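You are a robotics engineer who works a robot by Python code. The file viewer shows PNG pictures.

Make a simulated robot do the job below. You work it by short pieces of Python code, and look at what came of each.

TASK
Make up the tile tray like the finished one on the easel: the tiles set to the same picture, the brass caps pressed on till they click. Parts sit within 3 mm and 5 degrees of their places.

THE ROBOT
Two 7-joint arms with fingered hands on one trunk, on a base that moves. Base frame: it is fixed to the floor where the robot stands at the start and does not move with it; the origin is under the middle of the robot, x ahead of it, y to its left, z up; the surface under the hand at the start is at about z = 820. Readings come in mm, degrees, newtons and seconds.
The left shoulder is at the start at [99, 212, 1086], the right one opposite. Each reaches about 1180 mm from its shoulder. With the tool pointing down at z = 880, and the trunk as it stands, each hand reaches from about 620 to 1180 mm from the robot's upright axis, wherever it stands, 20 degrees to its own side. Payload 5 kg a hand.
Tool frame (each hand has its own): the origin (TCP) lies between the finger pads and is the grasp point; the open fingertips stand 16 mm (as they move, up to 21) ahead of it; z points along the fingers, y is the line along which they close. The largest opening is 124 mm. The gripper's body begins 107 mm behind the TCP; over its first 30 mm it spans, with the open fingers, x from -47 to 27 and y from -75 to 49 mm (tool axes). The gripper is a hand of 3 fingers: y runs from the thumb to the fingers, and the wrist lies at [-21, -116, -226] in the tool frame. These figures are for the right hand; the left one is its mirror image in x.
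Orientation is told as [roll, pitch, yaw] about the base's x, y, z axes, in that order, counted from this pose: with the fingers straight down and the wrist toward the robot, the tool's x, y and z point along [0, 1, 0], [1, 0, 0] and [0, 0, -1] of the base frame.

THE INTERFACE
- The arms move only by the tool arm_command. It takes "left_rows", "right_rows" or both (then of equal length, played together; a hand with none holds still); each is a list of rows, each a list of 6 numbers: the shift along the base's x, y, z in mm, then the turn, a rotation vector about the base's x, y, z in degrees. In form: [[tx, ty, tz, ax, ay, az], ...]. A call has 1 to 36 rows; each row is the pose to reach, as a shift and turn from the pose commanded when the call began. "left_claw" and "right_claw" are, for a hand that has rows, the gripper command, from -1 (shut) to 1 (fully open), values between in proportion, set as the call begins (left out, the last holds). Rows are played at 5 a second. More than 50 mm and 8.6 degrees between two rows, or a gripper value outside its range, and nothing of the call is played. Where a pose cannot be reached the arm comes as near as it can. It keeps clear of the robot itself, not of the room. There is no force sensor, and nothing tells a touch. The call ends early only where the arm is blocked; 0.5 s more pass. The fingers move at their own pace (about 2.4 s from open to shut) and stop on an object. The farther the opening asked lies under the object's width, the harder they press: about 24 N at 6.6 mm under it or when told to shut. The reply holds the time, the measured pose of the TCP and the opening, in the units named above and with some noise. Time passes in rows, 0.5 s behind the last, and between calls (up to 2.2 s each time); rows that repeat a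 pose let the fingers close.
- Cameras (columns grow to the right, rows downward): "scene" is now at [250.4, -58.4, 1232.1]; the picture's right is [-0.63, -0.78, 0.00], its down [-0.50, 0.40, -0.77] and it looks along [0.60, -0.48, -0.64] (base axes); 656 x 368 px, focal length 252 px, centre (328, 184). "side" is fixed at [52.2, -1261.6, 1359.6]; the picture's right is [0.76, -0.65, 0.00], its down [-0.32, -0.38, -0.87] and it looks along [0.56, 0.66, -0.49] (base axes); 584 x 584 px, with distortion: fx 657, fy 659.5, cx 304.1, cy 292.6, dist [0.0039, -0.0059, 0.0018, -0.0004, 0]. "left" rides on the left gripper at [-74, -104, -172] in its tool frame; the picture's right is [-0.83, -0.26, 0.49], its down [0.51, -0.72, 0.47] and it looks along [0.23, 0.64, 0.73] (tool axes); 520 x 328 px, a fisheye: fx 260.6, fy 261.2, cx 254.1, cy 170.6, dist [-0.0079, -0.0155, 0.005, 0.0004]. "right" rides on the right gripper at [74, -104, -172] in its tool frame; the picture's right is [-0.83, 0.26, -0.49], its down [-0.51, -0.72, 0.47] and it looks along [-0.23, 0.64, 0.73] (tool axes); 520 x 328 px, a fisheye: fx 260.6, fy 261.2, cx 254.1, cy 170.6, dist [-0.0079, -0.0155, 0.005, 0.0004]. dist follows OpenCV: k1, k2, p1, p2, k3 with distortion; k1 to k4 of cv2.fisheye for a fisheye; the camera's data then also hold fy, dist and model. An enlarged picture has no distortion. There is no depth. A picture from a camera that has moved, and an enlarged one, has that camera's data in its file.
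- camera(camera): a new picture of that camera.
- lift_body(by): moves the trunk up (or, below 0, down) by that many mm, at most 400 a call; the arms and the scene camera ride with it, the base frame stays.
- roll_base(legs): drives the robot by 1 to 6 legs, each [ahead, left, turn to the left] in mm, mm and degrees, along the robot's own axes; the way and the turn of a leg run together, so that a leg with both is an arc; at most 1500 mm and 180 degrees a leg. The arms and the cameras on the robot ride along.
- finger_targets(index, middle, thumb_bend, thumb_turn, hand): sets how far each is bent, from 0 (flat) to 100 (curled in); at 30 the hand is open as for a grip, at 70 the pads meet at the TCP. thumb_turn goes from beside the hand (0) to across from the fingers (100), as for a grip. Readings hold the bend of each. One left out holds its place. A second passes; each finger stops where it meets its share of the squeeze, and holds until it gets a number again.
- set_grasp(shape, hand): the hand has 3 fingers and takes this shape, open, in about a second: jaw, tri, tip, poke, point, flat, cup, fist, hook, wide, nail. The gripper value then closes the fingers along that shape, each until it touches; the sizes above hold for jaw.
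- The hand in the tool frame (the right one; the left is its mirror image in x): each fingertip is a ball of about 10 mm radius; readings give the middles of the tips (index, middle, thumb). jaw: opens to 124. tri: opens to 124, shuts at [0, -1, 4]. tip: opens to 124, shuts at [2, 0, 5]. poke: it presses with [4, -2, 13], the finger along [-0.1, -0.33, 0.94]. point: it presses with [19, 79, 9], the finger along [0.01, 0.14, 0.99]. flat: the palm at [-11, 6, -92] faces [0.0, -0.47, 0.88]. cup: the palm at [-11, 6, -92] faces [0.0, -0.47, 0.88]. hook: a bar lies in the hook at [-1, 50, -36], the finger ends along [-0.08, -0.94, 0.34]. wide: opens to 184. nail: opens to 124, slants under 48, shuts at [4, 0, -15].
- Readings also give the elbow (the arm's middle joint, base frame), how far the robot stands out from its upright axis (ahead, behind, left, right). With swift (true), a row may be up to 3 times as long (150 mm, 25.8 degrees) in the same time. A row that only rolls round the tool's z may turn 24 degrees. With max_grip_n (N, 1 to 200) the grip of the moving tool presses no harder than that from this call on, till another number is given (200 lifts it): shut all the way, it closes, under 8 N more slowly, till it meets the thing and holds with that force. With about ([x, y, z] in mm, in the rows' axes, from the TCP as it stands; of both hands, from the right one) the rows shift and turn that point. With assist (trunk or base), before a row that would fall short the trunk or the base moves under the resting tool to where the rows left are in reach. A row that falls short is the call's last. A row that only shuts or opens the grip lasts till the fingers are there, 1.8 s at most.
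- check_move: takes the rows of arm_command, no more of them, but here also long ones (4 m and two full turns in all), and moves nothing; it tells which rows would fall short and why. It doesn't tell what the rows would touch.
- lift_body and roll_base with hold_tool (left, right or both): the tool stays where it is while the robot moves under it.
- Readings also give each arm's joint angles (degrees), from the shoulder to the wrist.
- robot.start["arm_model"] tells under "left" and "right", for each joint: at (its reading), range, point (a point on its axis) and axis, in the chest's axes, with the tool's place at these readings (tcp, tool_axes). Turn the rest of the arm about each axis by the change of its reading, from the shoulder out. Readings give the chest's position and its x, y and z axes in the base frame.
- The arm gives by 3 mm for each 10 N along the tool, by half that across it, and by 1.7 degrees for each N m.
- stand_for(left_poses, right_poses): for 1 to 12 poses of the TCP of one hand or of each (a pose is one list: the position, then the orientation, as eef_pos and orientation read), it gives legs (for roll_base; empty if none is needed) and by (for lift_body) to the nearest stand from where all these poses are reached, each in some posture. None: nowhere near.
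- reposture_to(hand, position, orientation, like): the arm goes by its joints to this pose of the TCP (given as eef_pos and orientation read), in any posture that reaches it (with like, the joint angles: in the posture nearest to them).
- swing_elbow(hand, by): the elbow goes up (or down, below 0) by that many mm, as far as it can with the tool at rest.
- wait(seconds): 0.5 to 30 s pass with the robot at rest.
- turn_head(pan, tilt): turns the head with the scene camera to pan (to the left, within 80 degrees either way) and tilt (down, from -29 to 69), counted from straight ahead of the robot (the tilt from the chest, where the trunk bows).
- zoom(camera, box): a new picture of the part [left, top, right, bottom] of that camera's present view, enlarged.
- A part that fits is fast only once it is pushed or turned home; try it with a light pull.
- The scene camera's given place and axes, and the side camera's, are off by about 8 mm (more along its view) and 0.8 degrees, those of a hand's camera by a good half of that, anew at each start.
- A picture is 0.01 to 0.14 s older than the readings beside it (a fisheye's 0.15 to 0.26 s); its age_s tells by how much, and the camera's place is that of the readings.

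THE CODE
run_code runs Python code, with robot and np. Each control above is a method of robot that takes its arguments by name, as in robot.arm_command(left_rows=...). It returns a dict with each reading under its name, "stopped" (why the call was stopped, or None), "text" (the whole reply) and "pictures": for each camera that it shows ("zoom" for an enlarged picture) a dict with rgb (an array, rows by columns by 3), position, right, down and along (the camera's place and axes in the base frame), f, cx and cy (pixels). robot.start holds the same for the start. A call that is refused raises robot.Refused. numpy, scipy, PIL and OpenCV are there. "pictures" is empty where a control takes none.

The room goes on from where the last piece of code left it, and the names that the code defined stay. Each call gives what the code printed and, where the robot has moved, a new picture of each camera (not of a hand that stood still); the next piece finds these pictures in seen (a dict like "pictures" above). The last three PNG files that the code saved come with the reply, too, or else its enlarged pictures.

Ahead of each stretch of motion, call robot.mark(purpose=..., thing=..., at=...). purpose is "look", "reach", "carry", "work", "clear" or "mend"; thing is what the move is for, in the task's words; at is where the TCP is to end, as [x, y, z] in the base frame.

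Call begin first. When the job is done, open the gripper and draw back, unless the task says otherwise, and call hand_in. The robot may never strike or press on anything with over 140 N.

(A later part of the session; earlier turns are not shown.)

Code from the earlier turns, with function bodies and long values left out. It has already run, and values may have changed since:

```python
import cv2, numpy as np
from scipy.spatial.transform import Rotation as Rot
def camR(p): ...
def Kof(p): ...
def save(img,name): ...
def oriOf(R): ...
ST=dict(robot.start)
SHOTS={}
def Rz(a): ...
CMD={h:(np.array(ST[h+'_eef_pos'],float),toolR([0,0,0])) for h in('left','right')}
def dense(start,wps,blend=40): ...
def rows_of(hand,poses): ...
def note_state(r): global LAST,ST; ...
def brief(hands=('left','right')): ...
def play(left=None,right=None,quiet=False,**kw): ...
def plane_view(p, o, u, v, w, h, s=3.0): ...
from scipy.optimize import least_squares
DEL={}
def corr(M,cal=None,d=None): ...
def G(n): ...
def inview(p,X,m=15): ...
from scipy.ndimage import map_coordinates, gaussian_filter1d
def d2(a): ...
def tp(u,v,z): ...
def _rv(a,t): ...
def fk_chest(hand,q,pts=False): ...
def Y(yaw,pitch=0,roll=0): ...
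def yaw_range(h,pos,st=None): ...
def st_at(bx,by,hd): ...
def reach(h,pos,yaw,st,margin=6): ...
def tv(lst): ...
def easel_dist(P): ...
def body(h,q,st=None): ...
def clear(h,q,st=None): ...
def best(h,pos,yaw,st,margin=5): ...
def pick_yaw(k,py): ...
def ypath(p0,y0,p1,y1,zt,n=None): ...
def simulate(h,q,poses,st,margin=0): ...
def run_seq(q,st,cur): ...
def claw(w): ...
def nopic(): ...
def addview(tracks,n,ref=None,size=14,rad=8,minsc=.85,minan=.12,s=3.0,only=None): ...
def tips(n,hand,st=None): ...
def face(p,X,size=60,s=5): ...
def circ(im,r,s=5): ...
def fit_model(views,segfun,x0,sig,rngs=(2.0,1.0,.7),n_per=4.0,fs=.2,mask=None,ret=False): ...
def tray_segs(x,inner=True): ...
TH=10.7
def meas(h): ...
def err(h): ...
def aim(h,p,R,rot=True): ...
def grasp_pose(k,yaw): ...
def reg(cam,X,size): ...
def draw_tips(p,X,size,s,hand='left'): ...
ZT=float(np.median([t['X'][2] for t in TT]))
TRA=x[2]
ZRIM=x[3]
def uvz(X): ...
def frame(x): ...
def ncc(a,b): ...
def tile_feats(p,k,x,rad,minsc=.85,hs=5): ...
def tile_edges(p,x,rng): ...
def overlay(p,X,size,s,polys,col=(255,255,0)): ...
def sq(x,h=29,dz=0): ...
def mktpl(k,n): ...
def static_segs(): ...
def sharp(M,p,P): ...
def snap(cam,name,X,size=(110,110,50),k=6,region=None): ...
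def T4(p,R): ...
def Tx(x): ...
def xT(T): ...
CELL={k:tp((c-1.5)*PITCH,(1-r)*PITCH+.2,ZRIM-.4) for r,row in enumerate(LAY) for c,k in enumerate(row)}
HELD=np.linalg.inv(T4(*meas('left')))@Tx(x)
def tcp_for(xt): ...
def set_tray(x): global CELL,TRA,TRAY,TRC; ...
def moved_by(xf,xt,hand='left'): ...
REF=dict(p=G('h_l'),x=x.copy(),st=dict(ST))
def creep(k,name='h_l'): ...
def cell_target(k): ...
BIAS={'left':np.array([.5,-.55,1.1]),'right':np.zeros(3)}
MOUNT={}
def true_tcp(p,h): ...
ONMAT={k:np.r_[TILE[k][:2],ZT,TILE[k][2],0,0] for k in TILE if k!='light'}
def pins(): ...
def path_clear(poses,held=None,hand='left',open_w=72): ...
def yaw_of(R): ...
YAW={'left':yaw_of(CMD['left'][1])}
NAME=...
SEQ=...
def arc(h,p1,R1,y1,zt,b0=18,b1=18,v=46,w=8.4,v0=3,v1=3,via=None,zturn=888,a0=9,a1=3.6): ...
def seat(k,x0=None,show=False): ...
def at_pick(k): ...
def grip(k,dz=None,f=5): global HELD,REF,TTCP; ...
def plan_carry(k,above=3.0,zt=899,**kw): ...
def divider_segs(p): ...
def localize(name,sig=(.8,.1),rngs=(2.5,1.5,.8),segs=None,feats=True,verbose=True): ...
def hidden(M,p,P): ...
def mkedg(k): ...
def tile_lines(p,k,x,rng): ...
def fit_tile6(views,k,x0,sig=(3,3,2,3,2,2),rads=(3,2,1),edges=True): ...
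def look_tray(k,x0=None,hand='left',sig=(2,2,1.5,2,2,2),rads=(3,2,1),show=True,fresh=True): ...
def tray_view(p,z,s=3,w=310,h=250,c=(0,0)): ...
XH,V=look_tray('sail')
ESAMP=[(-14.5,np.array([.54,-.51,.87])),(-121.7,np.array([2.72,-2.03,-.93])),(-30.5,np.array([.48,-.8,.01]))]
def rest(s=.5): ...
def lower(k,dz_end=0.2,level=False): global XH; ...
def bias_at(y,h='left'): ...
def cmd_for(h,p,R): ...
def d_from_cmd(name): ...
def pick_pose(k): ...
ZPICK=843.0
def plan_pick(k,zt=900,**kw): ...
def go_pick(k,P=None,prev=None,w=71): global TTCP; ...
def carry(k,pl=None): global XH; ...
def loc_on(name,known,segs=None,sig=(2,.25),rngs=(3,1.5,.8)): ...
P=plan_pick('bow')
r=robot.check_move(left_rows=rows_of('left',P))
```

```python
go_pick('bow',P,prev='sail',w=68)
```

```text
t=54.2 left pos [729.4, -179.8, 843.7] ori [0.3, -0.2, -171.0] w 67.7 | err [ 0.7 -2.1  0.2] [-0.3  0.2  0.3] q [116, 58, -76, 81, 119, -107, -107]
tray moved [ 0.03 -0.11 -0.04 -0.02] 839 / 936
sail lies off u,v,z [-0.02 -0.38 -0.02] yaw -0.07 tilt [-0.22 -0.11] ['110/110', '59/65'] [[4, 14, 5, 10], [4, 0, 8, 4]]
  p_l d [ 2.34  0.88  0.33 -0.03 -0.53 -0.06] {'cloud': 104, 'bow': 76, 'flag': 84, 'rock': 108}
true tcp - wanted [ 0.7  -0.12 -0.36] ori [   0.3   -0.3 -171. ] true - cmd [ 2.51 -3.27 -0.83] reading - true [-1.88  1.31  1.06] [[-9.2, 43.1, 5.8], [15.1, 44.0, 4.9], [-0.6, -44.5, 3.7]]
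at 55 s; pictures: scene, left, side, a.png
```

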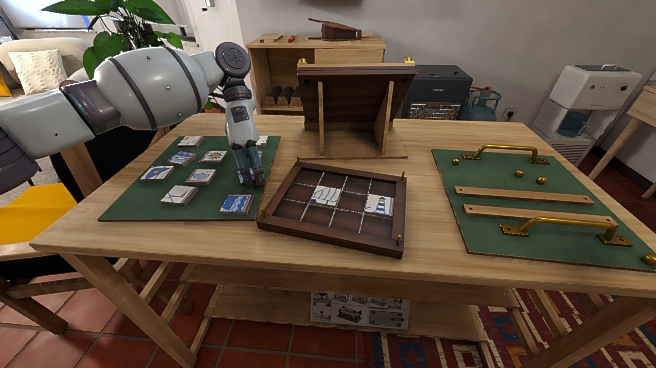

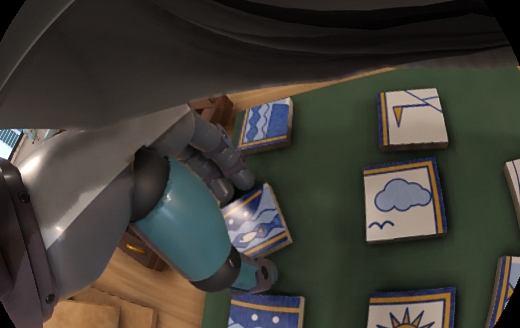

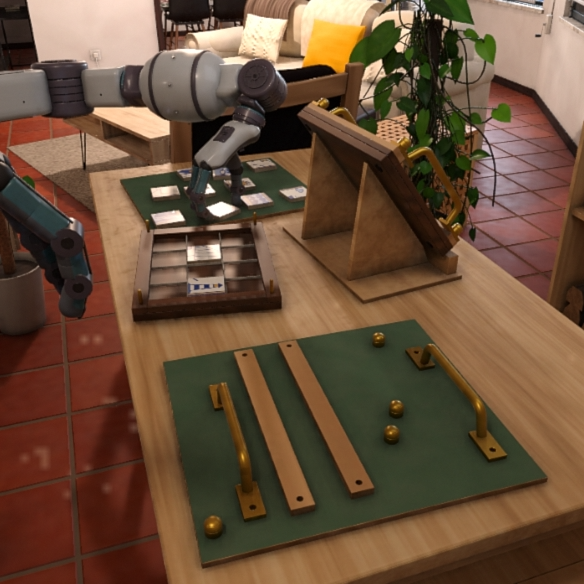

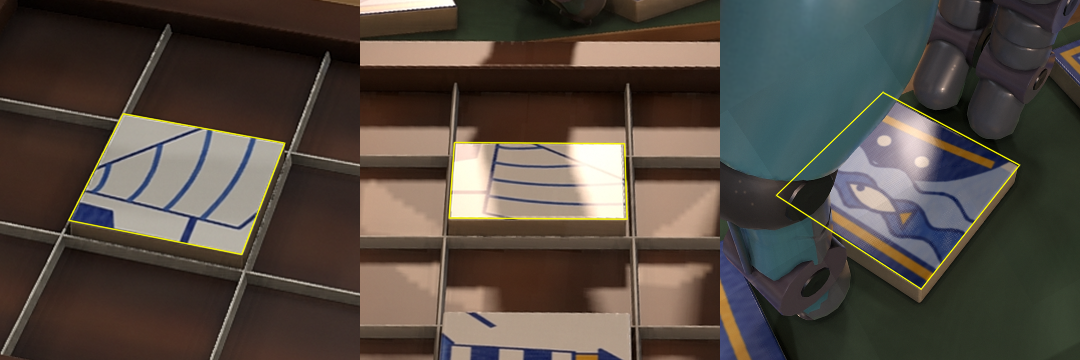

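```python
def at_pick(k):
    snap('left','p_l',None,region=[200,20,500,328]); p=loc_on('p_l',ONMAT); tpos,tR=true_tcp(p,'left'); g=pick_pose(k)
    print('true tcp - wanted',(tpos-g[0]).round(2),'ori',oriOf(tR).round(1),'true - cmd',(tpos-CMD['left'][0]).round(2),ST['left_fingertips'])
    return tpos,tR,overlay(p,ONMAT[k][:3],120,3,[sq(ONMAT[k])])
def grip(k,dz=None,f=5):
    global HELD,REF,TTCP
    g=pick_pose(k); p,R=CMD['left']; dz=float(np.clip(g[0][2]-TTCP[0][2],-3,1.5)) if dz is None else dz
    a=(p+[0,0,dz],R); pred=(TTCP[0]+[0,0,dz],TTCP[1])
    robot.mark(purpose='reach',thing=NAME[k],at=g[0].round().tolist())
    play(left=[a,a,a],left_claw=claw(44),max_grip_n=f)
    snap('left','p_l',None,region=[200,20,500,328]); others={a:b for a,b in ONMAT.items() if a!=k}
    pv=loc_on('p_l',others); tpos,tR=true_tcp(pv,'left')
    if np.linalg.norm(tpos-pred[0])>2:
        print('  using the predicted pose',(tpos-pred[0]).round(1)); t,C=MOUNT['left']; pv=dict(pv); pv['position']=pred[0]+pred[1]@t; pv['right'],pv['down'],pv['along']=C@pred[1].T; tpos,tR=pred
    TTCP=(tpos,tR)
    x,inf=fit_tile6([pv],k,ONMAT[k],sig=(3,3,.05,3,.1,.1),rads=(3,3,2,1))
    tp_=np.array(ST['left_fingertips']); h=(tpos+tp_@tR.T)[:,2]-ZT
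    print('tcp z',tpos[2].round(2),'tile shift',(x-ONMAT[k])[:4].round(2),inf['nf'],inf['ne'],'tips',tp_.tolist(),'span',round((tp_[0,1]+tp_[1,1])/2-tp_[2,1],1),'h',h.round(1))
    HELD=np.linalg.inv(T4(tpos,tR))@Tx(x); REF=dict(p=pv,x=x.copy(),st=dict(ST))
    save(overlay(pv,x[:3],120,3,[sq(x)]),'a.png')
    return round((tp_[0,1]+tp_[1,1])/2-tp_[2,1],1),h
span,h=grip('bow')
pl=plan_carry('bow',above=4.5); r=robot.check_move(left_rows=rows_of('left',pl[0])); print(r['text'])
if 73.5<span<76.5 and h.max()<1.8 and 'every row is in reach' in r['text']: carry('bow',pl)
```

```text
t=55.9 left pos [728.9, -179.7, 844.1] ori [0.2, -0.2, -171.1] w 53.7 | err [ 0.2 -2.   0.3] [-0.2  0.2  0.2] q [116, 58, -77, 81, 120, -107, -107]
  p_l d [ 1.98 -0.22  0.09 -0.06 -0.48 -0.04] {'cloud': 107, 'flag': 84, 'rock': 108}
tcp z 843.54 tile shift [ 0.74 -0.22 -0.    0.12] ['80/80'] [[14, 1, 0, 4]] tips [[-8.1, 35.6, 5.5], [16.0, 35.8, 4.3], [-0.1, -38.7, 2.7]] span 74.4 h [-0.4  0.9  2.2]
bow 25 rows, to yaw -30.5 pins 49.6 sim (array([122.74,  51.61, -85.78, 135.39,  52.46, -91.45,  87.07]), 0.3, 105, 169, 15)
every row is in reach
left fingertips at the last pose, as now bent (base frame): [[529.0, -392.0, 863.0], [542.0, -372.0, 863.0], [469.0, -347.0, 865.0]]
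at 56 s; pictures: scene, left, side, a.png
```

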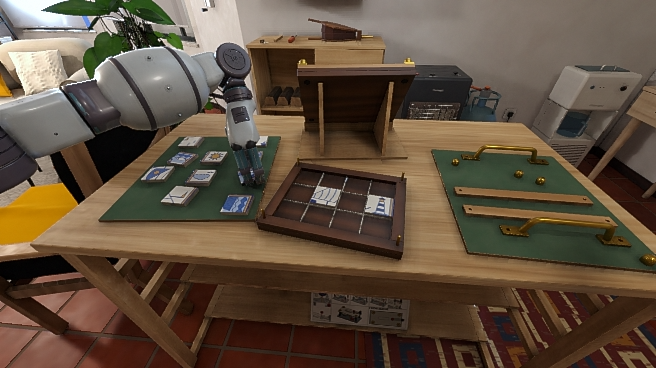

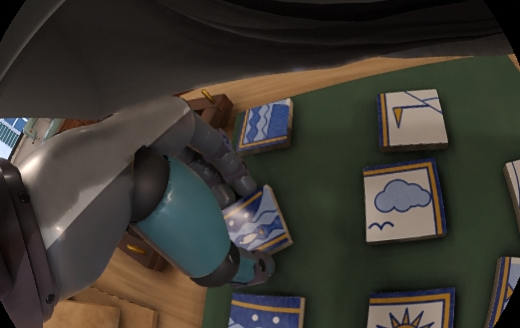

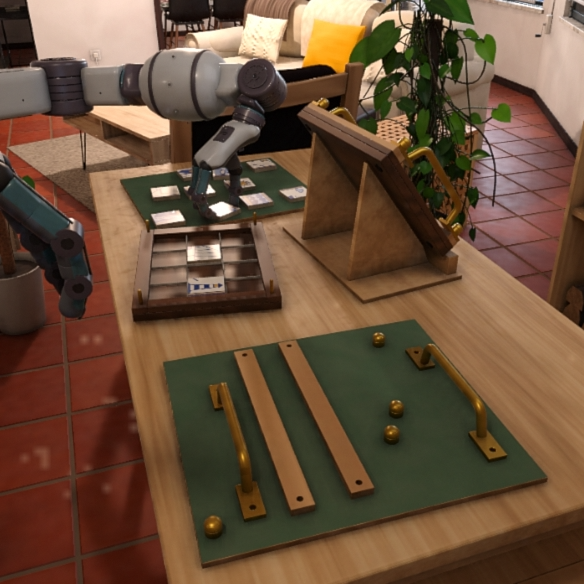

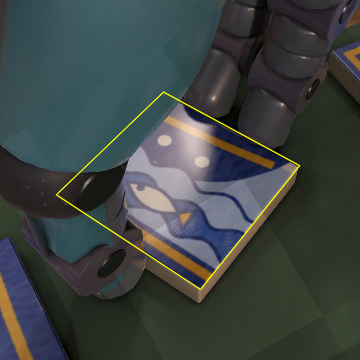

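```python
carry('bow',pl)
```

```text
t=61.2 left pos [503.0, -367.6, 868.3] ori [0.5, -0.3, -30.6] w 45.1 | err [ 0.7 -1.   1.3] [ 0.1 -0.1 -0.1] q [122, 51, -86, 135, 52, -92, 87]
[[-7.6, 32.0, 5.1], [16.5, 31.9, 5.0], [-0.4, -33.4, 3.0]]
  h_l d [ 0.87  0.41  1.48  0.06 -0.25  0.02] rim [76 42  0 62 29 32  0 12] div 54 of 66 feats 22
expected [-0.52  0.57 14.46] 0.07 [0.17 0.18]
  hand camera off u,v,z [-1.66  3.12 14.56] yaw -0.14 tilt [-0.94  1.29] ['2/4'] [[0, 1, 0, 1]]
  head+side off u,v,z [-3.45  2.54 13.68] yaw -1.04 tilt [-2.56  2.69] ['1/3', '1/2'] [[4, 1, 0, 2], [3, 5, 5, 2]]
bow off u,v,z [-2.1   2.93 14.47] yaw -0.34 tilt [0.21 0.58] ['1/1', '0/2', '1/1'] [[0, 1, 0, 0], [7, 2, 2, 4], [14, 5, 13, 5]]
true-cmd [ 1.75 -0.64 -1.33]
at 62 s; pictures: scene, left, side, a.png
```

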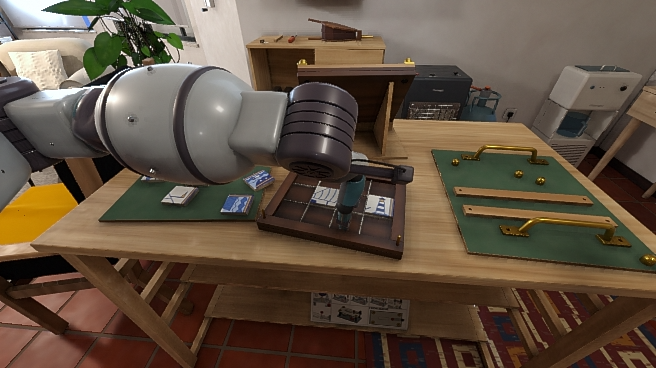

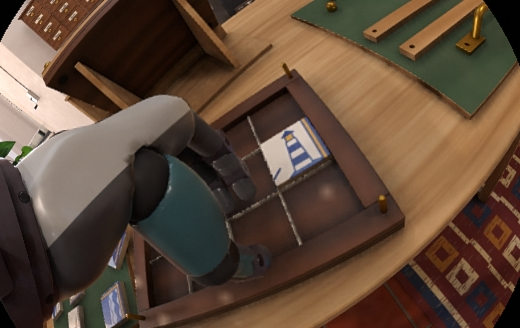

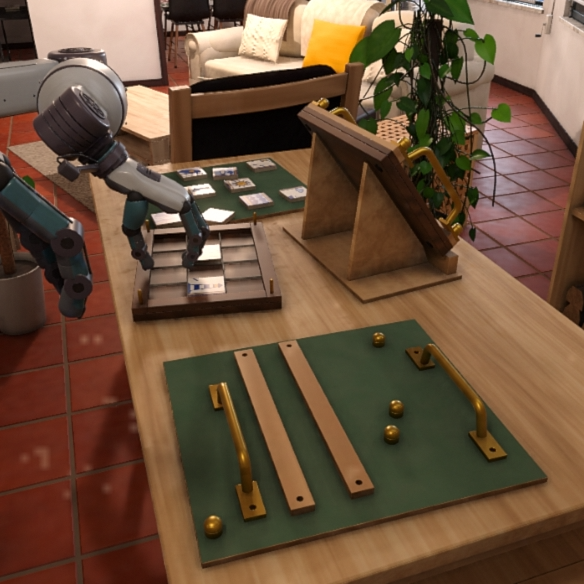

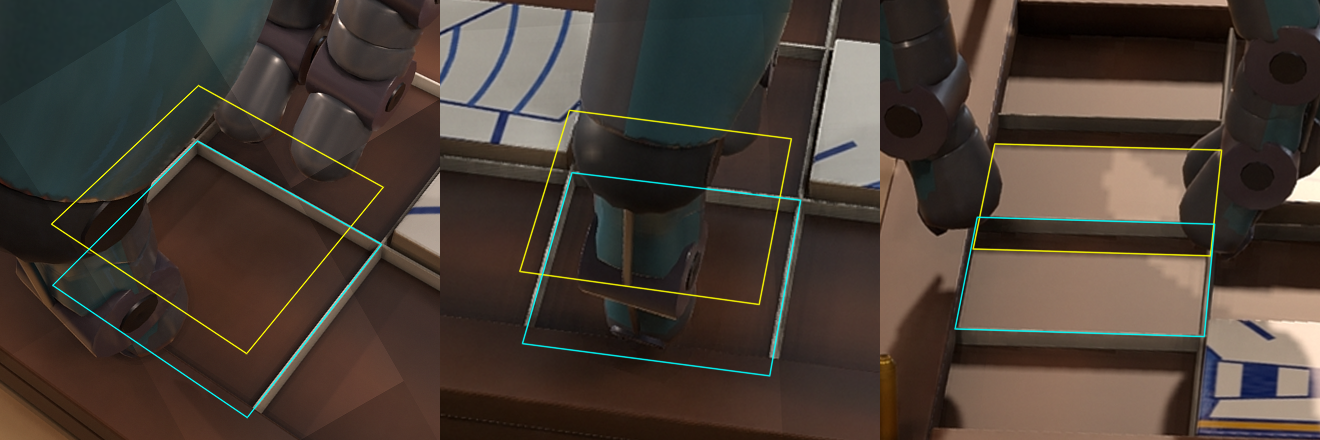

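```python
X=np.array([725,-205,838.]); V=[snap('scene','t_sc',X,(160,160,30)),snap('side','t_sd',X,(160,160,30))]
ims=[plane_view(p,[725,-200,ZT],[0,-1,0],[1,0,0],160,160,3) for p in V]
tl=tips(0,'left'); c=tl.mean(0); sd=snap('side','t2',c,(120,120,60))
ims.append(face(sd,(tl[0]+tl[2])/2+[0,0,10],100,4.8))
save(np.hstack(ims),'a.png')
```

```text
at 62 s; pictures: a.png
```

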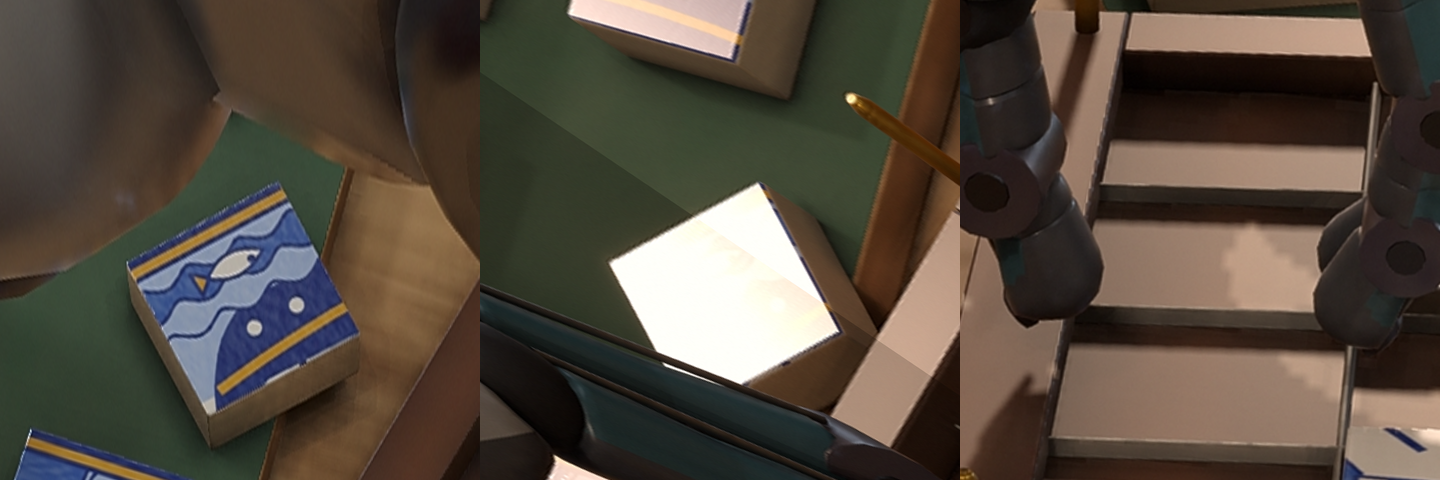

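```python
xb,inf=fit_tile6(V,'bow',[705.7,-201.3,ZT,-152.5,0,0],sig=(3,3,.3,3,.3,.3),rads=(3,3,2,1)); print(xb,inf); ONMAT['bow']=np.r_[xb[:2],ZT,xb[3],0,0]
# the lighthouse tile just after its first good lift (10 N)
pg=G('g_l'); x1,inf=fit_tile6([pg],'light',[655.67,-86.27,858.47,-15.87,-.85,.15],sig=(3,3,3,3,3,3),rads=(3,3,2,1)); tpos,tR=true_tcp(pg,'left'); print('light 10 N',x1,inf['nf'],inf['sd'],tR.T@(x1[:3]-tpos))
print('bow',HELD[:3,3])
sd=G('g_sd'); x1=np.array([655.67,-86.27,858.47,-15.87,-.85,.15]); o,u,v,n=frame(x1)
ims=[overlay(sd,o+s*33*v,36,12,[sq(x1),sq(x1,dz=-TH)]) for s in(-1,1)]+[overlay(G('g_sc'),o+s*33*v,36,12,[sq(x1),sq(x1,dz=-TH)]) for s in(1,)]
tl=tips(0,'left'); sd=G('t2')
save(np.vstack([np.hstack(ims),np.hstack([face(sd,t+[0,0,3],36,12) for t in(tl[2],tl[0])]+[face(G('h_sc'),tl[2],36,12)])]),'a.png')
```

```text
[ 705.56 -201.06  838.68 -151.51    0.27    0.01] {'nf': ['110/110', '0/0'], 'ne': [[13, 4, 10, 11], [2, 10, 14, 10]], 'sd': array([0.08, 0.04, 0.06, 0.11, 0.07, 0.09])}
light 10 N [656.47 -84.22 858.99 -16.32  -0.35   1.07] ['87/87'] [0.39 0.09 0.56 0.13 0.34 0.44] [-0.08  0.99  5.69]
bow [ 1.13 -0.12  5.01]
at 62 s; pictures: a.png
```

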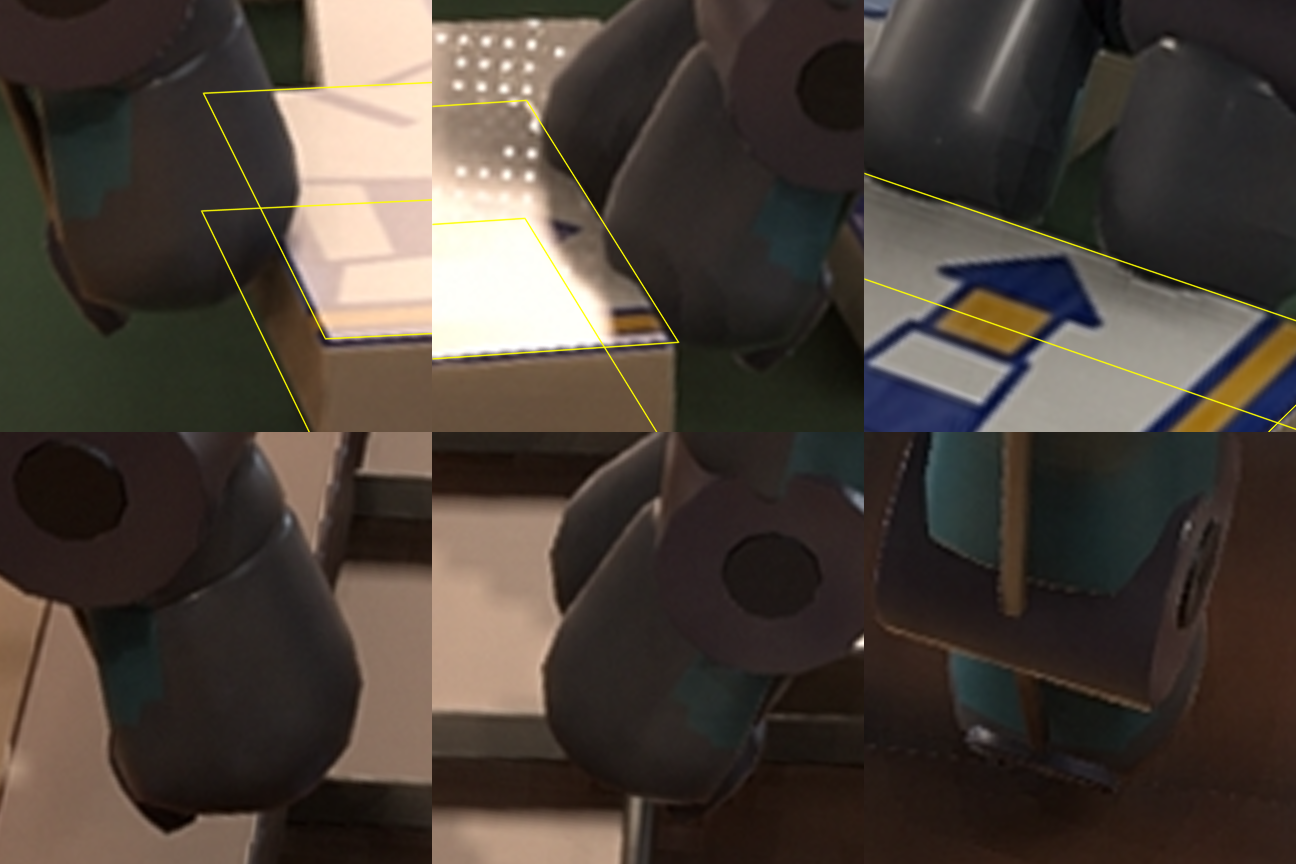

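```python
def arc(h,p1,R1,y1,zt,b0=22,b1=22,v=42,w=8.2,v0=3,v1=3,via=None,zturn=886,a0=6,a1=3.6,at=9,aw=2.2):
    """up, across (turning on the way) and down, with limited acceleration of way and turn"""
    p0,R0_=CMD[h]; y0=YAW[h]; p1=np.array(p1,float)
    W=[(np.r_[p0[:2],zt],R0_,b0)]+([(np.r_[via,zt],R0_,120)] if via is not None else [])+[(np.r_[p1[:2],zt],R0_,b1),(p1,R0_)]
    D,_=dense((p0,R0_),W); P=np.array([d[0] for d in D]); s=np.r_[0,np.cumsum(np.linalg.norm(np.diff(P,axis=0),axis=1))]
    ss=np.linspace(0,s[-1],401); P=np.c_[[np.interp(ss,s,P[:,i]) for i in range(3)]].T; ds=ss[1]
    sa=max(0,min(zt,zturn)-p0[2]); sb=s[-1]-max(0,min(zt,zturn)-p1[2]); t=np.clip((ss-sa)/(sb-sa),0,1)
    e=min(.5,45/max(sb-sa,1)); g=np.clip(np.minimum(t,1-t)/e,0,1); f=np.cumsum(g); f=(f-f[0])/(f[-1]-f[0])
    e0=Rot.from_matrix(Y(y0).T@R0_).as_rotvec(); e1=Rot.from_matrix(Y(y1).T@R1).as_rotvec()
    Rs=[Y(y0+(y1-y0)*t)@Rot.from_rotvec(e0*(1-t)+e1*t).as_matrix() for t in f]
    yw=f*(y1-y0); d1=np.abs(np.gradient(yw,ds))+1e-9; dd2=np.abs(np.gradient(np.gradient(yw,ds),ds))+1e-9
    kap=np.linalg.norm(np.gradient(np.gradient(gaussian_filter1d(P,2,axis=0,mode='nearest'),ds,axis=0),ds,axis=0),axis=1)+1e-9; kap[:8]=1e-9; kap[-8:]=1e-9
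    vel=np.minimum.reduce([np.full(len(ss),float(v)),w/d1,np.sqrt(aw*1.5/dd2),np.sqrt(at*1.6/kap)])
    vel[0]=v0; vel[-1]=v1
    for i in range(1,len(ss)): vel[i]=min(vel[i],np.sqrt(vel[i-1]**2+2*ds*(0 if ss[i]<v0*.7 else a0 if ss[i]<zt-p0[2] else at)))
    for i in range(len(ss)-2,-1,-1): vel[i]=min(vel[i],np.sqrt(vel[i+1]**2+2*ds*(0 if s[-1]-ss[i]<v1*.7 else a1 if s[-1]-ss[i]<zt-p1[2] else at)))
    Tt=np.r_[0,np.cumsum(ds/((vel[1:]+vel[:-1])/2))]; N=int(np.ceil(Tt[-1])); out=[]
    for j in range(1,N+1):
        xi=np.interp(Tt[-1]*j/N,Tt,np.arange(len(Tt))); i=min(int(xi),len(Tt)-2); t=xi-i
        out.append((P[i]*(1-t)+P[i+1]*t,Rot.from_rotvec(Rot.from_matrix(Rs[i+1]@Rs[i].T).as_rotvec()*t).as_matrix()@Rs[i]))
    out[-1]=(p1,R1)
    return out
XOFF={'bow':5}; SEQ['bow']=(-151,0); ZPICK=842.6
def pick_pose(k):
    y=ONMAT[k][3]; y+=90*round((SEQ[k][0]-y)/90); w=bias_at(y)[1]
    return np.r_[ONMAT[k][:2],ZPICK]+d2(y)*.7-d2(y+90)*XOFF.get(k,2)+Rz(y)@np.r_[w[2:],0],Y(y),y
P=plan_pick('bow')[1:]; r=robot.check_move(left_rows=rows_of('left',P)); print(r['text']); print([round(yaw_of(R)) for p,R in P],[round(p[2]) for p,R in P])
if 'every row is in reach' in r['text']:
    g=pick_pose('bow'); robot.mark(purpose='mend',thing='bow tile',at=g[0].round().tolist())
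    play(left=P,left_claw=claw(67)); YAW['left']=g[2]; rest()
    tpos,tR,im=at_pick('bow'); TTCP=(tpos,tR); ESAMP.append((g[2],tpos-CMD['left'][0]))
    X=ONMAT['bow'][:3]; V=[snap('scene','t_sc',X,(130,130,40)),snap('side','t_sd',X,(130,130,40))]
    save(np.hstack([im]+[overlay(p,X,120,3,[sq(ONMAT['bow'])]) for p in V]),'a.png')
```

```text
bow 26 rows, pins 45.1 sim (array([116.52,  63.25, -79.11,  88.65, 122.71, -92.54, -89.59]), 0.2, 113, 174, 14)
every row is in reach
left fingertips at the last pose, as now bent (base frame): [[670.0, -204.0, 839.0], [681.0, -225.0, 839.0], [731.0, -180.0, 841.0]]
[-31, -31, -31, -33, -39, -47, -55, -63, -71, -79, -87, -95, -103, -111, -119, -127, -135, -143, -149, -151, -152, -152, -152, -152, -152] [870, 879, 892, 899, 900, 900, 900, 900, 900, 900, 900, 900, 900, 900, 900, 900, 900, 900, 899, 891, 876, 863, 853, 847, 844]
t=66.9 left pos [701.9, -194.8, 844.7] ori [0.3, -0.3, -151.2] w 64.7 | err [0.5 0.1 1.2] [-0.4  0.1  0.3] q [116, 63, -77, 89, 122, -93, -89]
  p_l d [ 3.19 -0.8   0.38 -0.1  -0.46 -0.09] {'cloud': 99, 'flag': 78, 'rock': 105, 'bow': 72}
true tcp - wanted [-0.73  1.24 -0.25] ori [   0.3   -0.2 -151.2] true - cmd [ 1.81 -1.53 -1.17] [[-8.3, 42.9, 4.5], [15.9, 43.1, 4.4], [0.3, -44.0, 2.8]]
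at 67 s; pictures: scene, left, side, a.png
```

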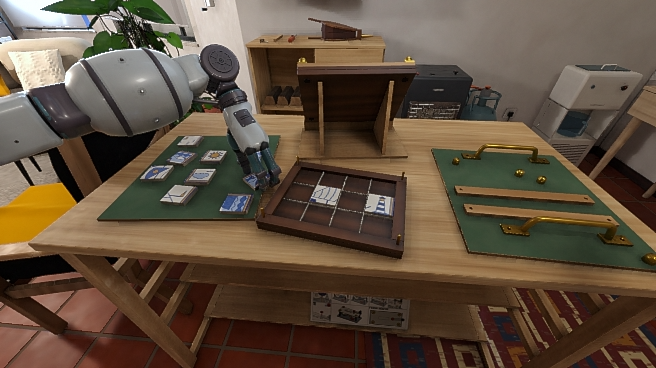

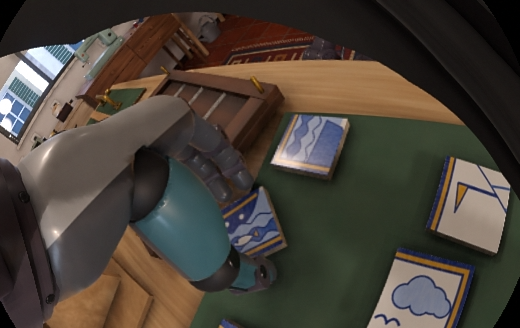

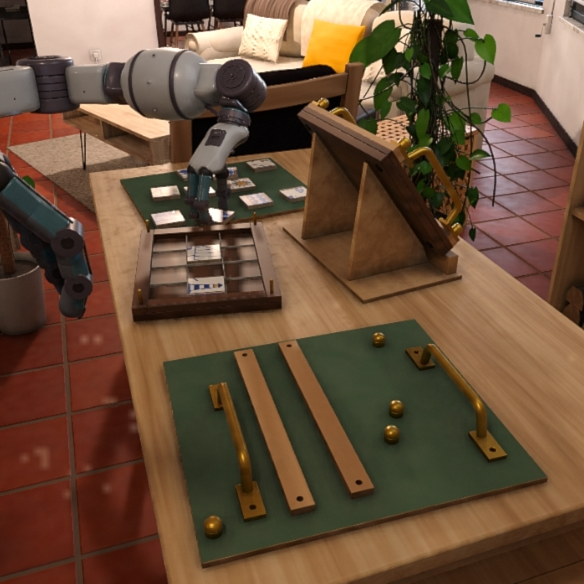

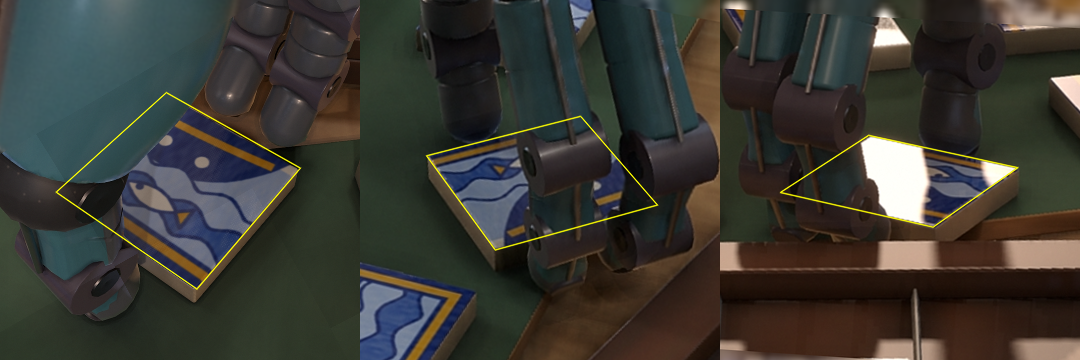

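```python
def grip(k,press=1.6,f=6):
    global HELD,REF,TTCP
    g=pick_pose(k); p,R=CMD['left']; dz=float(np.clip(g[0][2]-TTCP[0][2],-3,1.5))
    robot.mark(purpose='reach',thing=NAME[k],at=g[0].round().tolist())
    play(left=[(p+[0,0,dz-press*t],R) for t in(.4,.7,1,1,.6)],left_claw=claw(44),max_grip_n=f)
    snap('left','p_l',None,region=[200,20,500,328]); others={a:b for a,b in ONMAT.items() if a!=k}
    if len(others)>=1: pv=loc_on('p_l',others)
    else: DEL['p_l']=d_from_cmd('p_l'); pv=localize('p_l',(1.5,.25))
    tpos,tR=true_tcp(pv,'left'); TTCP=(tpos,tR)
    x,inf=fit_tile6([pv],k,ONMAT[k],sig=(3,3,.05,3,.1,.1),rads=(3,3,2,1)); tp_=np.array(ST['left_fingertips'])
    HELD=np.linalg.inv(T4(tpos,tR))@Tx(x); REF=dict(p=pv,x=x.copy(),st=dict(ST)); span=round((tp_[0,1]+tp_[1,1])/2-tp_[2,1],1)
    print('true-cmd',(tpos-CMD['left'][0]).round(2),'tile shift',(x-ONMAT[k])[:4].round(2),inf['nf'],'tips',tp_.tolist(),'span',span,'in hand',HELD[:3,3].round(2))
    return span,HELD[2,3]
def depth(k):
    """how the tile sits in the hand now, from the hand camera alone"""
    global HELD
    snap('left','d_l',None,region=[210,170,310,280]); q=dict(REF['p']); q['rgb']=SHOTS['d_l']['rgb']
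    x,inf=fit_tile6([q],k,REF['x'],sig=(.5,.5,3,3,3,3),rads=(3,2,1)); Hn=np.linalg.inv(T4(*true_tcp(q,'left')))@Tx(x)
    print('in hand now',Hn[:3,3].round(2),'change',(x-REF['x']).round(2),inf['nf'],ST['left_fingertips'])
    ok=int(inf['nf'][0].split('/')[0])>15
    if ok: HELD=Hn
    save(overlay(q,x[:3],100,3,[sq(x)]),'a.png'); return Hn[2,3] if ok else 99
def lift(k,rows=(.8,1.8,3.2,5,7)):
    p,R=CMD['left']; robot.mark(purpose='carry',thing=NAME[k],at=(CELL[k]+[0,0,18]).round().tolist())
    play(left=[(p+[0,0,d],R) for d in rows],quiet=True); return depth(k)
span,dep=grip('bow')
if span<76: dep=lift('bow')
```

```text
t=69.4 left pos [701.4, -195.1, 844.8] ori [0.3, 0.1, -151.5] w 53.7 | err [ 0.  -0.2  2. ] [-0.2 -0.2  0. ] q [116, 63, -77, 89, 122, -93, -89]
  p_l d [ 1.88 -0.59 -0.28 -0.06 -0.18  0.01] {'cloud': 100, 'flag': 79, 'rock': 106}
true-cmd [ 1.91 -1.1  -0.7 ] tile shift [ 1.46  0.81 -0.01 -0.34] ['69/70'] tips [[-8.1, 35.1, 4.1], [15.6, 34.6, 3.6], [-0.3, -39.3, 3.7]] span 74.2 in hand [ 5.53 -1.23  3.59]
in hand now [ 5.57 -1.2   4.08] change [-0.02 -0.05 -0.49 -0.03  0.26 -0.56] ['69/70'] [[-8.1, 35.1, 4.1], [15.6, 34.6, 3.6], [-0.3, -39.3, 3.7]]
at 71 s; pictures: scene, left, side, a.png
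```

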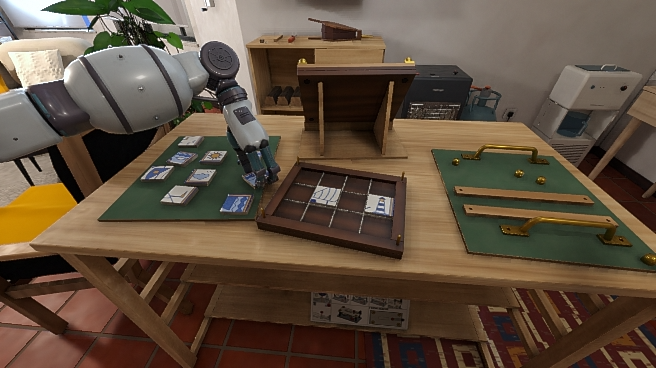

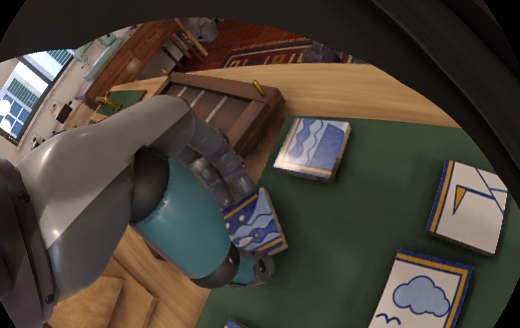

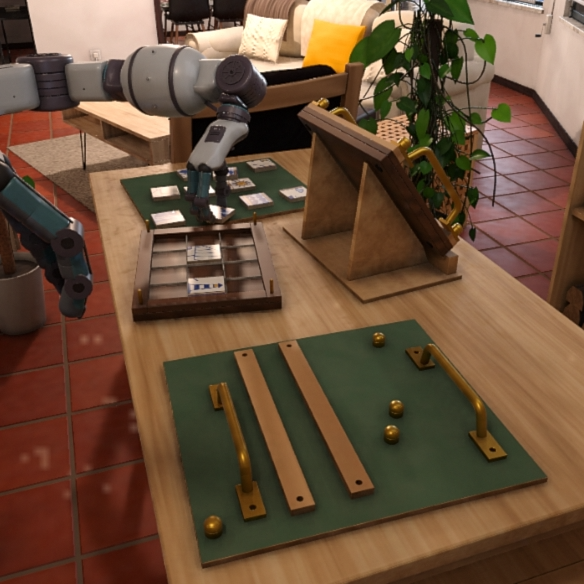

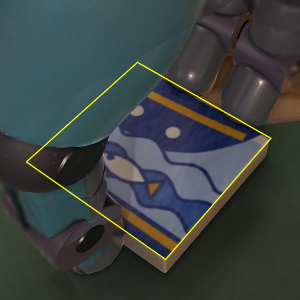

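```python
def plan_carry(k,above=4.5,zt=877,**kw):
    xt=np.r_[cell_target(k)[:2],ZRIM+TH+above,TRA,0,0]; p,R=tcp_for(xt); y=yaw_of(R); y+=360*round((TRA+SEQ[k][1]-y)/360); c=cmd_for('left',p,R)
    kw=dict(dict(v=34,w=7.5,v0=3,v1=2,zturn=864,a0=4,a1=2.5,at=6,aw=1.8,b0=16,b1=12),**kw)
    P=arc('left',c[0],c[1],y,zt,**kw); P+=[P[-1]]
    print(k,len(P),'rows, to yaw',round(y,1),'pins',path_clear(P,held=k),'sim',simulate('left',np.array(ST['left_joint angles']),P,ST))
    return P,xt,y
def carry(k,pl=None):
    global XH
    P,xt,y=pl or plan_carry(k)
    assert path_clear(P,held=k)>6
    r=robot.check_move(left_rows=rows_of('left',P[:-1])); assert 'every row is in reach' in r['text'],r['text']
    robot.mark(purpose='carry',thing=NAME[k],at=(P[-1][0]+BIAS['left']).round().tolist())
    play(left=P[:-1]); YAW['left']=y; rest()
    if depth(k)>20: print('LOST'); return
    ONMAT.pop(k,None); XH,V=look_tray(k); e=true_tcp(V[0],'left')[0]-CMD['left'][0]; print('true-cmd',e.round(2)); ESAMP.append((y,e))
pl=plan_carry('bow'); print([round(yaw_of(R)) for p,R in pl[0]],[round(p[2]) for p,R in pl[0]])
carry('bow',pl)
```

```text
bow 25 rows, to yaw -30.2 pins 42.6 sim (array([122.97,  50.43, -85.74, 135.01,  52.97, -92.55,  87.67]), 0.2, 114, 174, 14)
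[-152, -152, -151, -150, -145, -138, -131, -123, -116, -108, -101, -93, -86, -78, -71, -63, -56, -48, -41, -35, -31, -31, -30, -30, -30] [853, 860, 871, 876, 877, 877, 877, 877, 877, 877, 877, 877, 877, 877, 877, 877, 877, 877, 877, 877, 877, 874, 869, 866, 866]
t=75.9 left pos [500.7, -372.4, 867.1] ori [1.0, 0.1, -30.4] w 41.8 | err [-0.  -1.4  0.7] [ 0.2 -0.2 -0.2] q [123, 50, -85, 135, 53, -93, 87]
in hand now [ 5.88 -1.25  0.5 ] change [ 0.18 -0.29  3.09  0.56 -1.43  0.45] ['2/2'] [[-7.9, 30.4, 4.9], [16.2, 32.2, 5.1], [-0.1, -33.2, 4.5]]
LOST
at 76 s; pictures: scene, left, side, a.png
```

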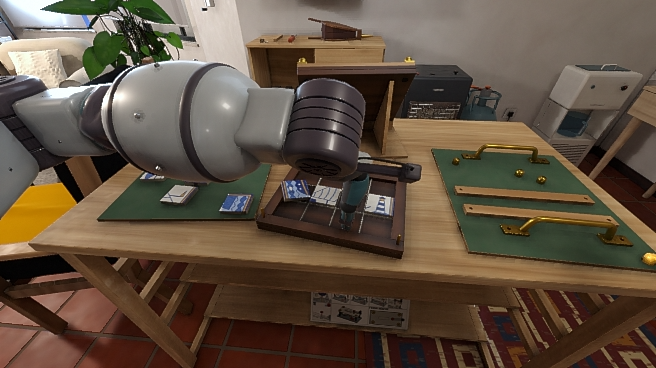

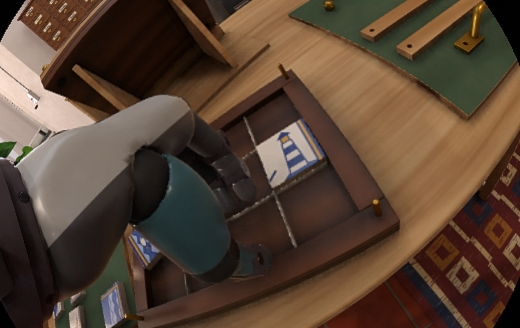

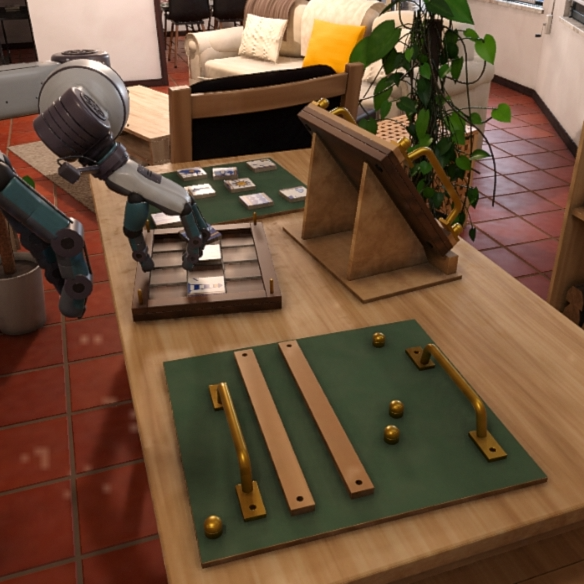

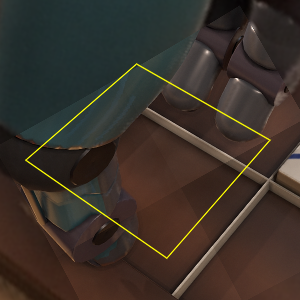

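```python
X=tp(-90,0,850); V=[snap('scene','t_sc',X,(200,200,40)),snap('side','t_sd',X,(200,200,40)),snap('left','t_l',None,region=[90,190,220,300]),snap('right','t_r',X,(200,200,40))]
DEL['t_r']=DEL['r3'].copy(); V[3]=G('t_r'); DEL['t_l']=d_from_cmd('t_l'); V[2]=G('t_l')
save(np.vstack([np.hstack([plane_view(p,tp(-90,0,852),d2(TRA-90),d2(TRA),150,150,2.6) for p in V]),np.hstack([face(p,tp(-100,0,850),130,3) for p in V])]),'a.png')
```

```text
at 76 s; pictures: a.png
```

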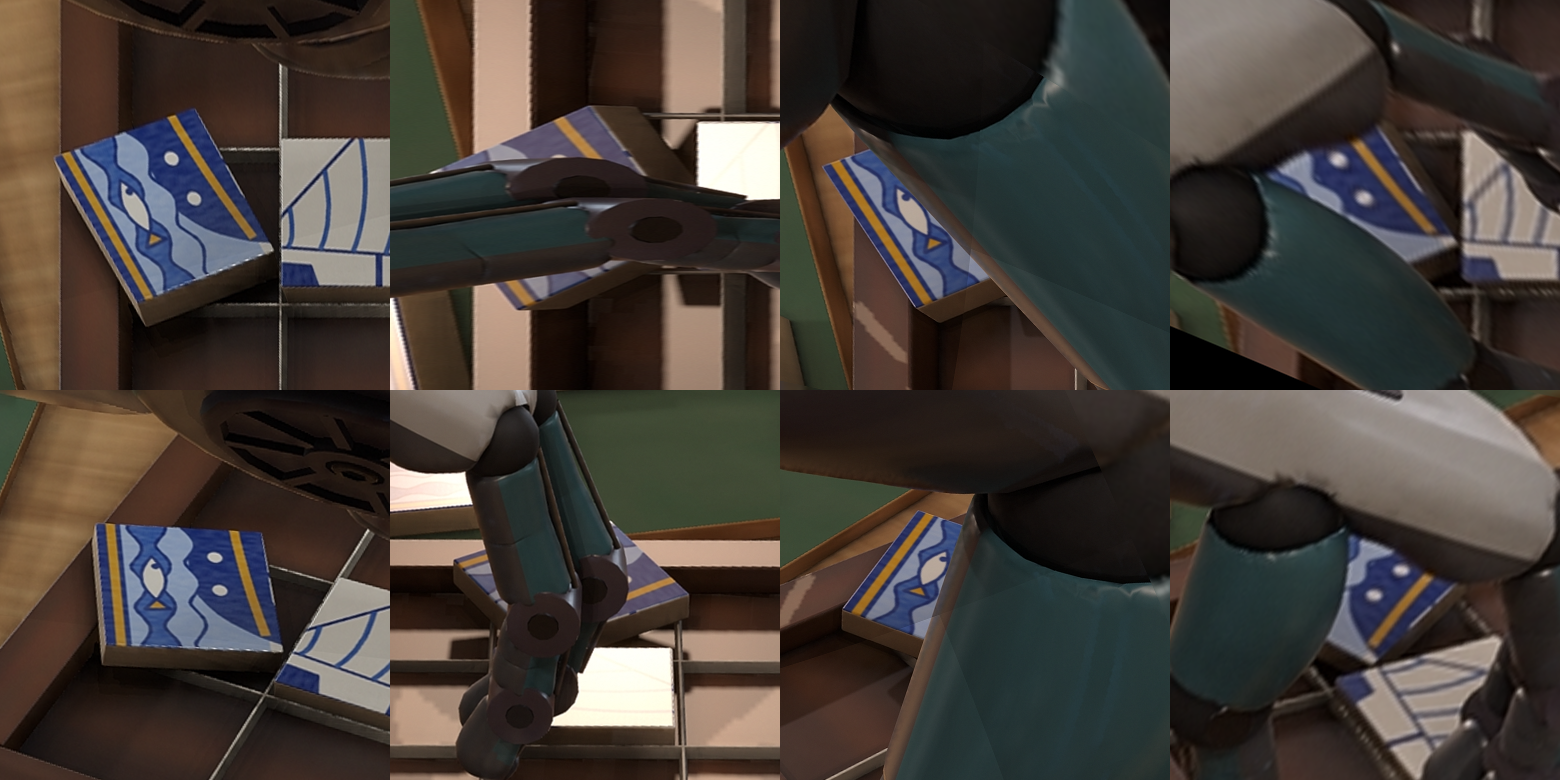

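```python
def pnp(p,pts,x0):
    A=np.array([[-29,29],[29,29],[29,-29],[-29,-29.]]); D=np.array(pts)-p['position']; D/=np.linalg.norm(D,axis=1)[:,None]
    def f(x): o,u,v,n=frame(x); return np.r_[np.cross(o+A@np.array([u,v])-p['position'],D).ravel(),(x[2]-x0[2])*.2]
    return least_squares(f,x0).x
pts=[tp(-90+(c-195)/2.6,(195-r_)/2.6,852) for c,r_ in((195,108),(272,246),(136,301),(55,158))]
x0=pnp(V[0],pts,[*tp(-101,-3,853),-93,0,0]); print(x0)
V[2]=localize('t_l',(1.2,.25)) if False else V[2]
xb,inf=fit_tile6([V[0],V[1],V[3]],'bow',x0,sig=(3,3,3,3,4,4),rads=(3,3,2,1)); print(xb,inf)
o,u,v,n=frame(xb); print('corners top',[uvz(c).round(1).tolist() for c in sq(xb)],'bottom z',[round(c[2],1) for c in sq(xb,dz=-TH)])
for nm,dv in(('+v',v),('-v',-v),('+u',u),('-u',-u)):
    t=np.cross(n,dv); print(nm,[uvz(o+dv*44+t*s-n*10.5).round(1).tolist() for s in(-16,-8,0,8,16)])
save(np.hstack([overlay(p,xb[:3],110,3.5,[sq(xb)]) for p in V]),'a.png')
```

```text
[ 622.09 -282.52  851.11  -90.72   -7.61    3.44]
[ 618.65 -282.4   853.43  -90.2    -8.83    4.51] {'nf': ['110/110', '7/13', '33/44'], 'ne': [[14, 4, 14, 14], [0, 1, 9, 0], [4, 11, 0, 2]], 'sd': array([0.07, 0.02, 0.05, 0.07, 0.12, 0.08])}
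corners top [[-61.1, -15.5, 846.7], [-110.3, -44.9, 855.6], [-139.3, 5.1, 860.1], [-90.1, 34.5, 851.3]] bottom z [np.float64(836.2), np.float64(845.1), np.float64(849.6), np.float64(840.7)]
+v [[-56.7, 3.2, 835.1], [-60.7, 10.1, 835.7], [-64.7, 17.0, 836.3], [-68.7, 23.9, 837.0], [-72.7, 30.8, 837.6]]
-v [[-147.3, -13.8, 851.1], [-143.3, -20.7, 850.5], [-139.3, -27.6, 849.8], [-135.3, -34.5, 849.2], [-131.3, -41.4, 848.6]]
+u [[-93.5, -51.3, 842.1], [-86.8, -47.3, 840.9], [-80.0, -43.2, 839.6], [-73.2, -39.2, 838.4], [-66.4, -35.1, 837.2]]
-u [[-110.5, 40.7, 844.1], [-117.3, 36.7, 845.3], [-124.0, 32.6, 846.5], [-130.8, 28.6, 847.8], [-137.6, 24.5, 849.0]]
at 76 s; pictures: a.png
```

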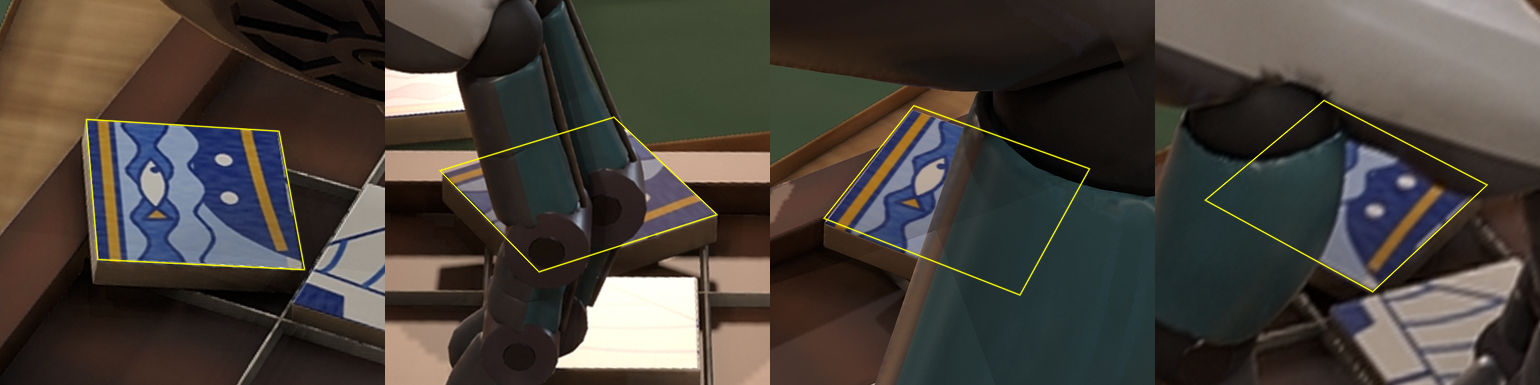

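```python
def tcp_on(x,quarter,dep=3.6,xc=1.0,yc=-.9):
    """tool pose for a tile at x; quarter: turn of the tool's y from the picture's top"""
    o,u,v,n=frame(x); a=np.radians(quarter); ty=v*np.cos(a)-u*np.sin(a); tz=-n; tx=np.cross(ty,tz); R=np.c_[tx,ty,tz]
    return o-R@np.array([xc,yc,dep]),R
for qd in(90,-90):
    g=tcp_on(xb,qd); y=yaw_of(g[1]); y=y-360 if y>100 else y; e=tcp_on(np.r_[CELL['bow']+[0,0,12],TRA,0,0],qd); ye=yaw_of(e[1])
    P=arc('left',*cmd_for('left',*g),y,890,zturn=880); keep=(CMD['left'],YAW['left']); CMD['left']=P[-1]; YAW['left']=y
    P2=arc('left',*cmd_for('left',*e),ye,874,zturn=866); CMD['left'],YAW['left']=keep; P2.append((P2[-1][0]-[0,0,12],P2[-1][1]))
    print(qd,g[0],oriOf(g[1]),len(P),len(P2),simulate('left',np.array(ST['left_joint angles']),P+P2,ST),path_clear(P))
    print(robot.check_move(left_rows=rows_of('left',(P+P2)[::-2][::-1]))['text'])
nopic()
```

```text
90 [ 619.27 -283.95  856.89] [ 8.85 -4.49 -0.55] 13 15 (array([ 161.27,   19.55, -132.32,  115.31,  107.18,  -89.63,  172.  ]), 3.7, 101, 189, 22) 40.9
every row is in reach
left fingertips at the last pose, as now bent (base frame): [[528.0, -342.0, 846.0], [508.0, -329.0, 846.0], [489.0, -393.0, 847.0]]
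-90 [ 617.47 -281.96  857.06] [ -8.85   4.49 179.45] 27 15 (array([117.29,  58.04, -80.5 , 118.32, 104.05, -60.86, -29.51]), 0.2, 53, 168, 12) 48.6
every row is in reach
left fingertips at the last pose, as now bent (base frame): [[478.0, -388.0, 846.0], [498.0, -401.0, 846.0], [517.0, -337.0, 847.0]]
at 76 s; pictures: scene, side, n.png
```

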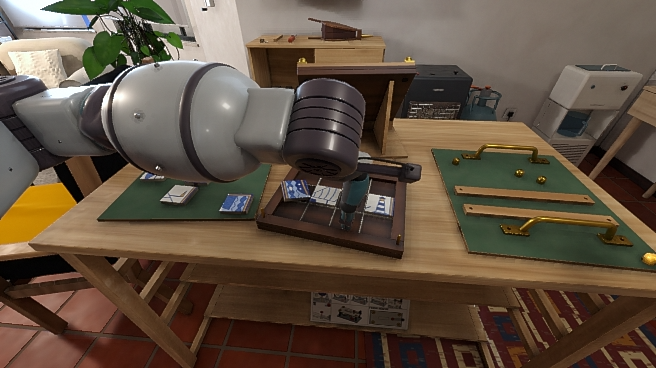

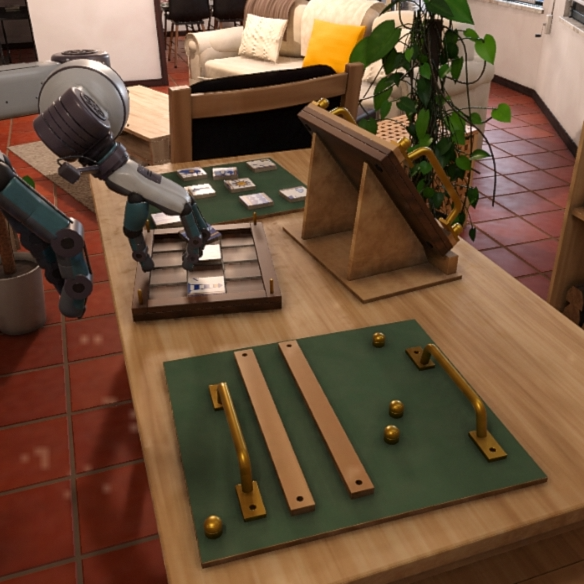

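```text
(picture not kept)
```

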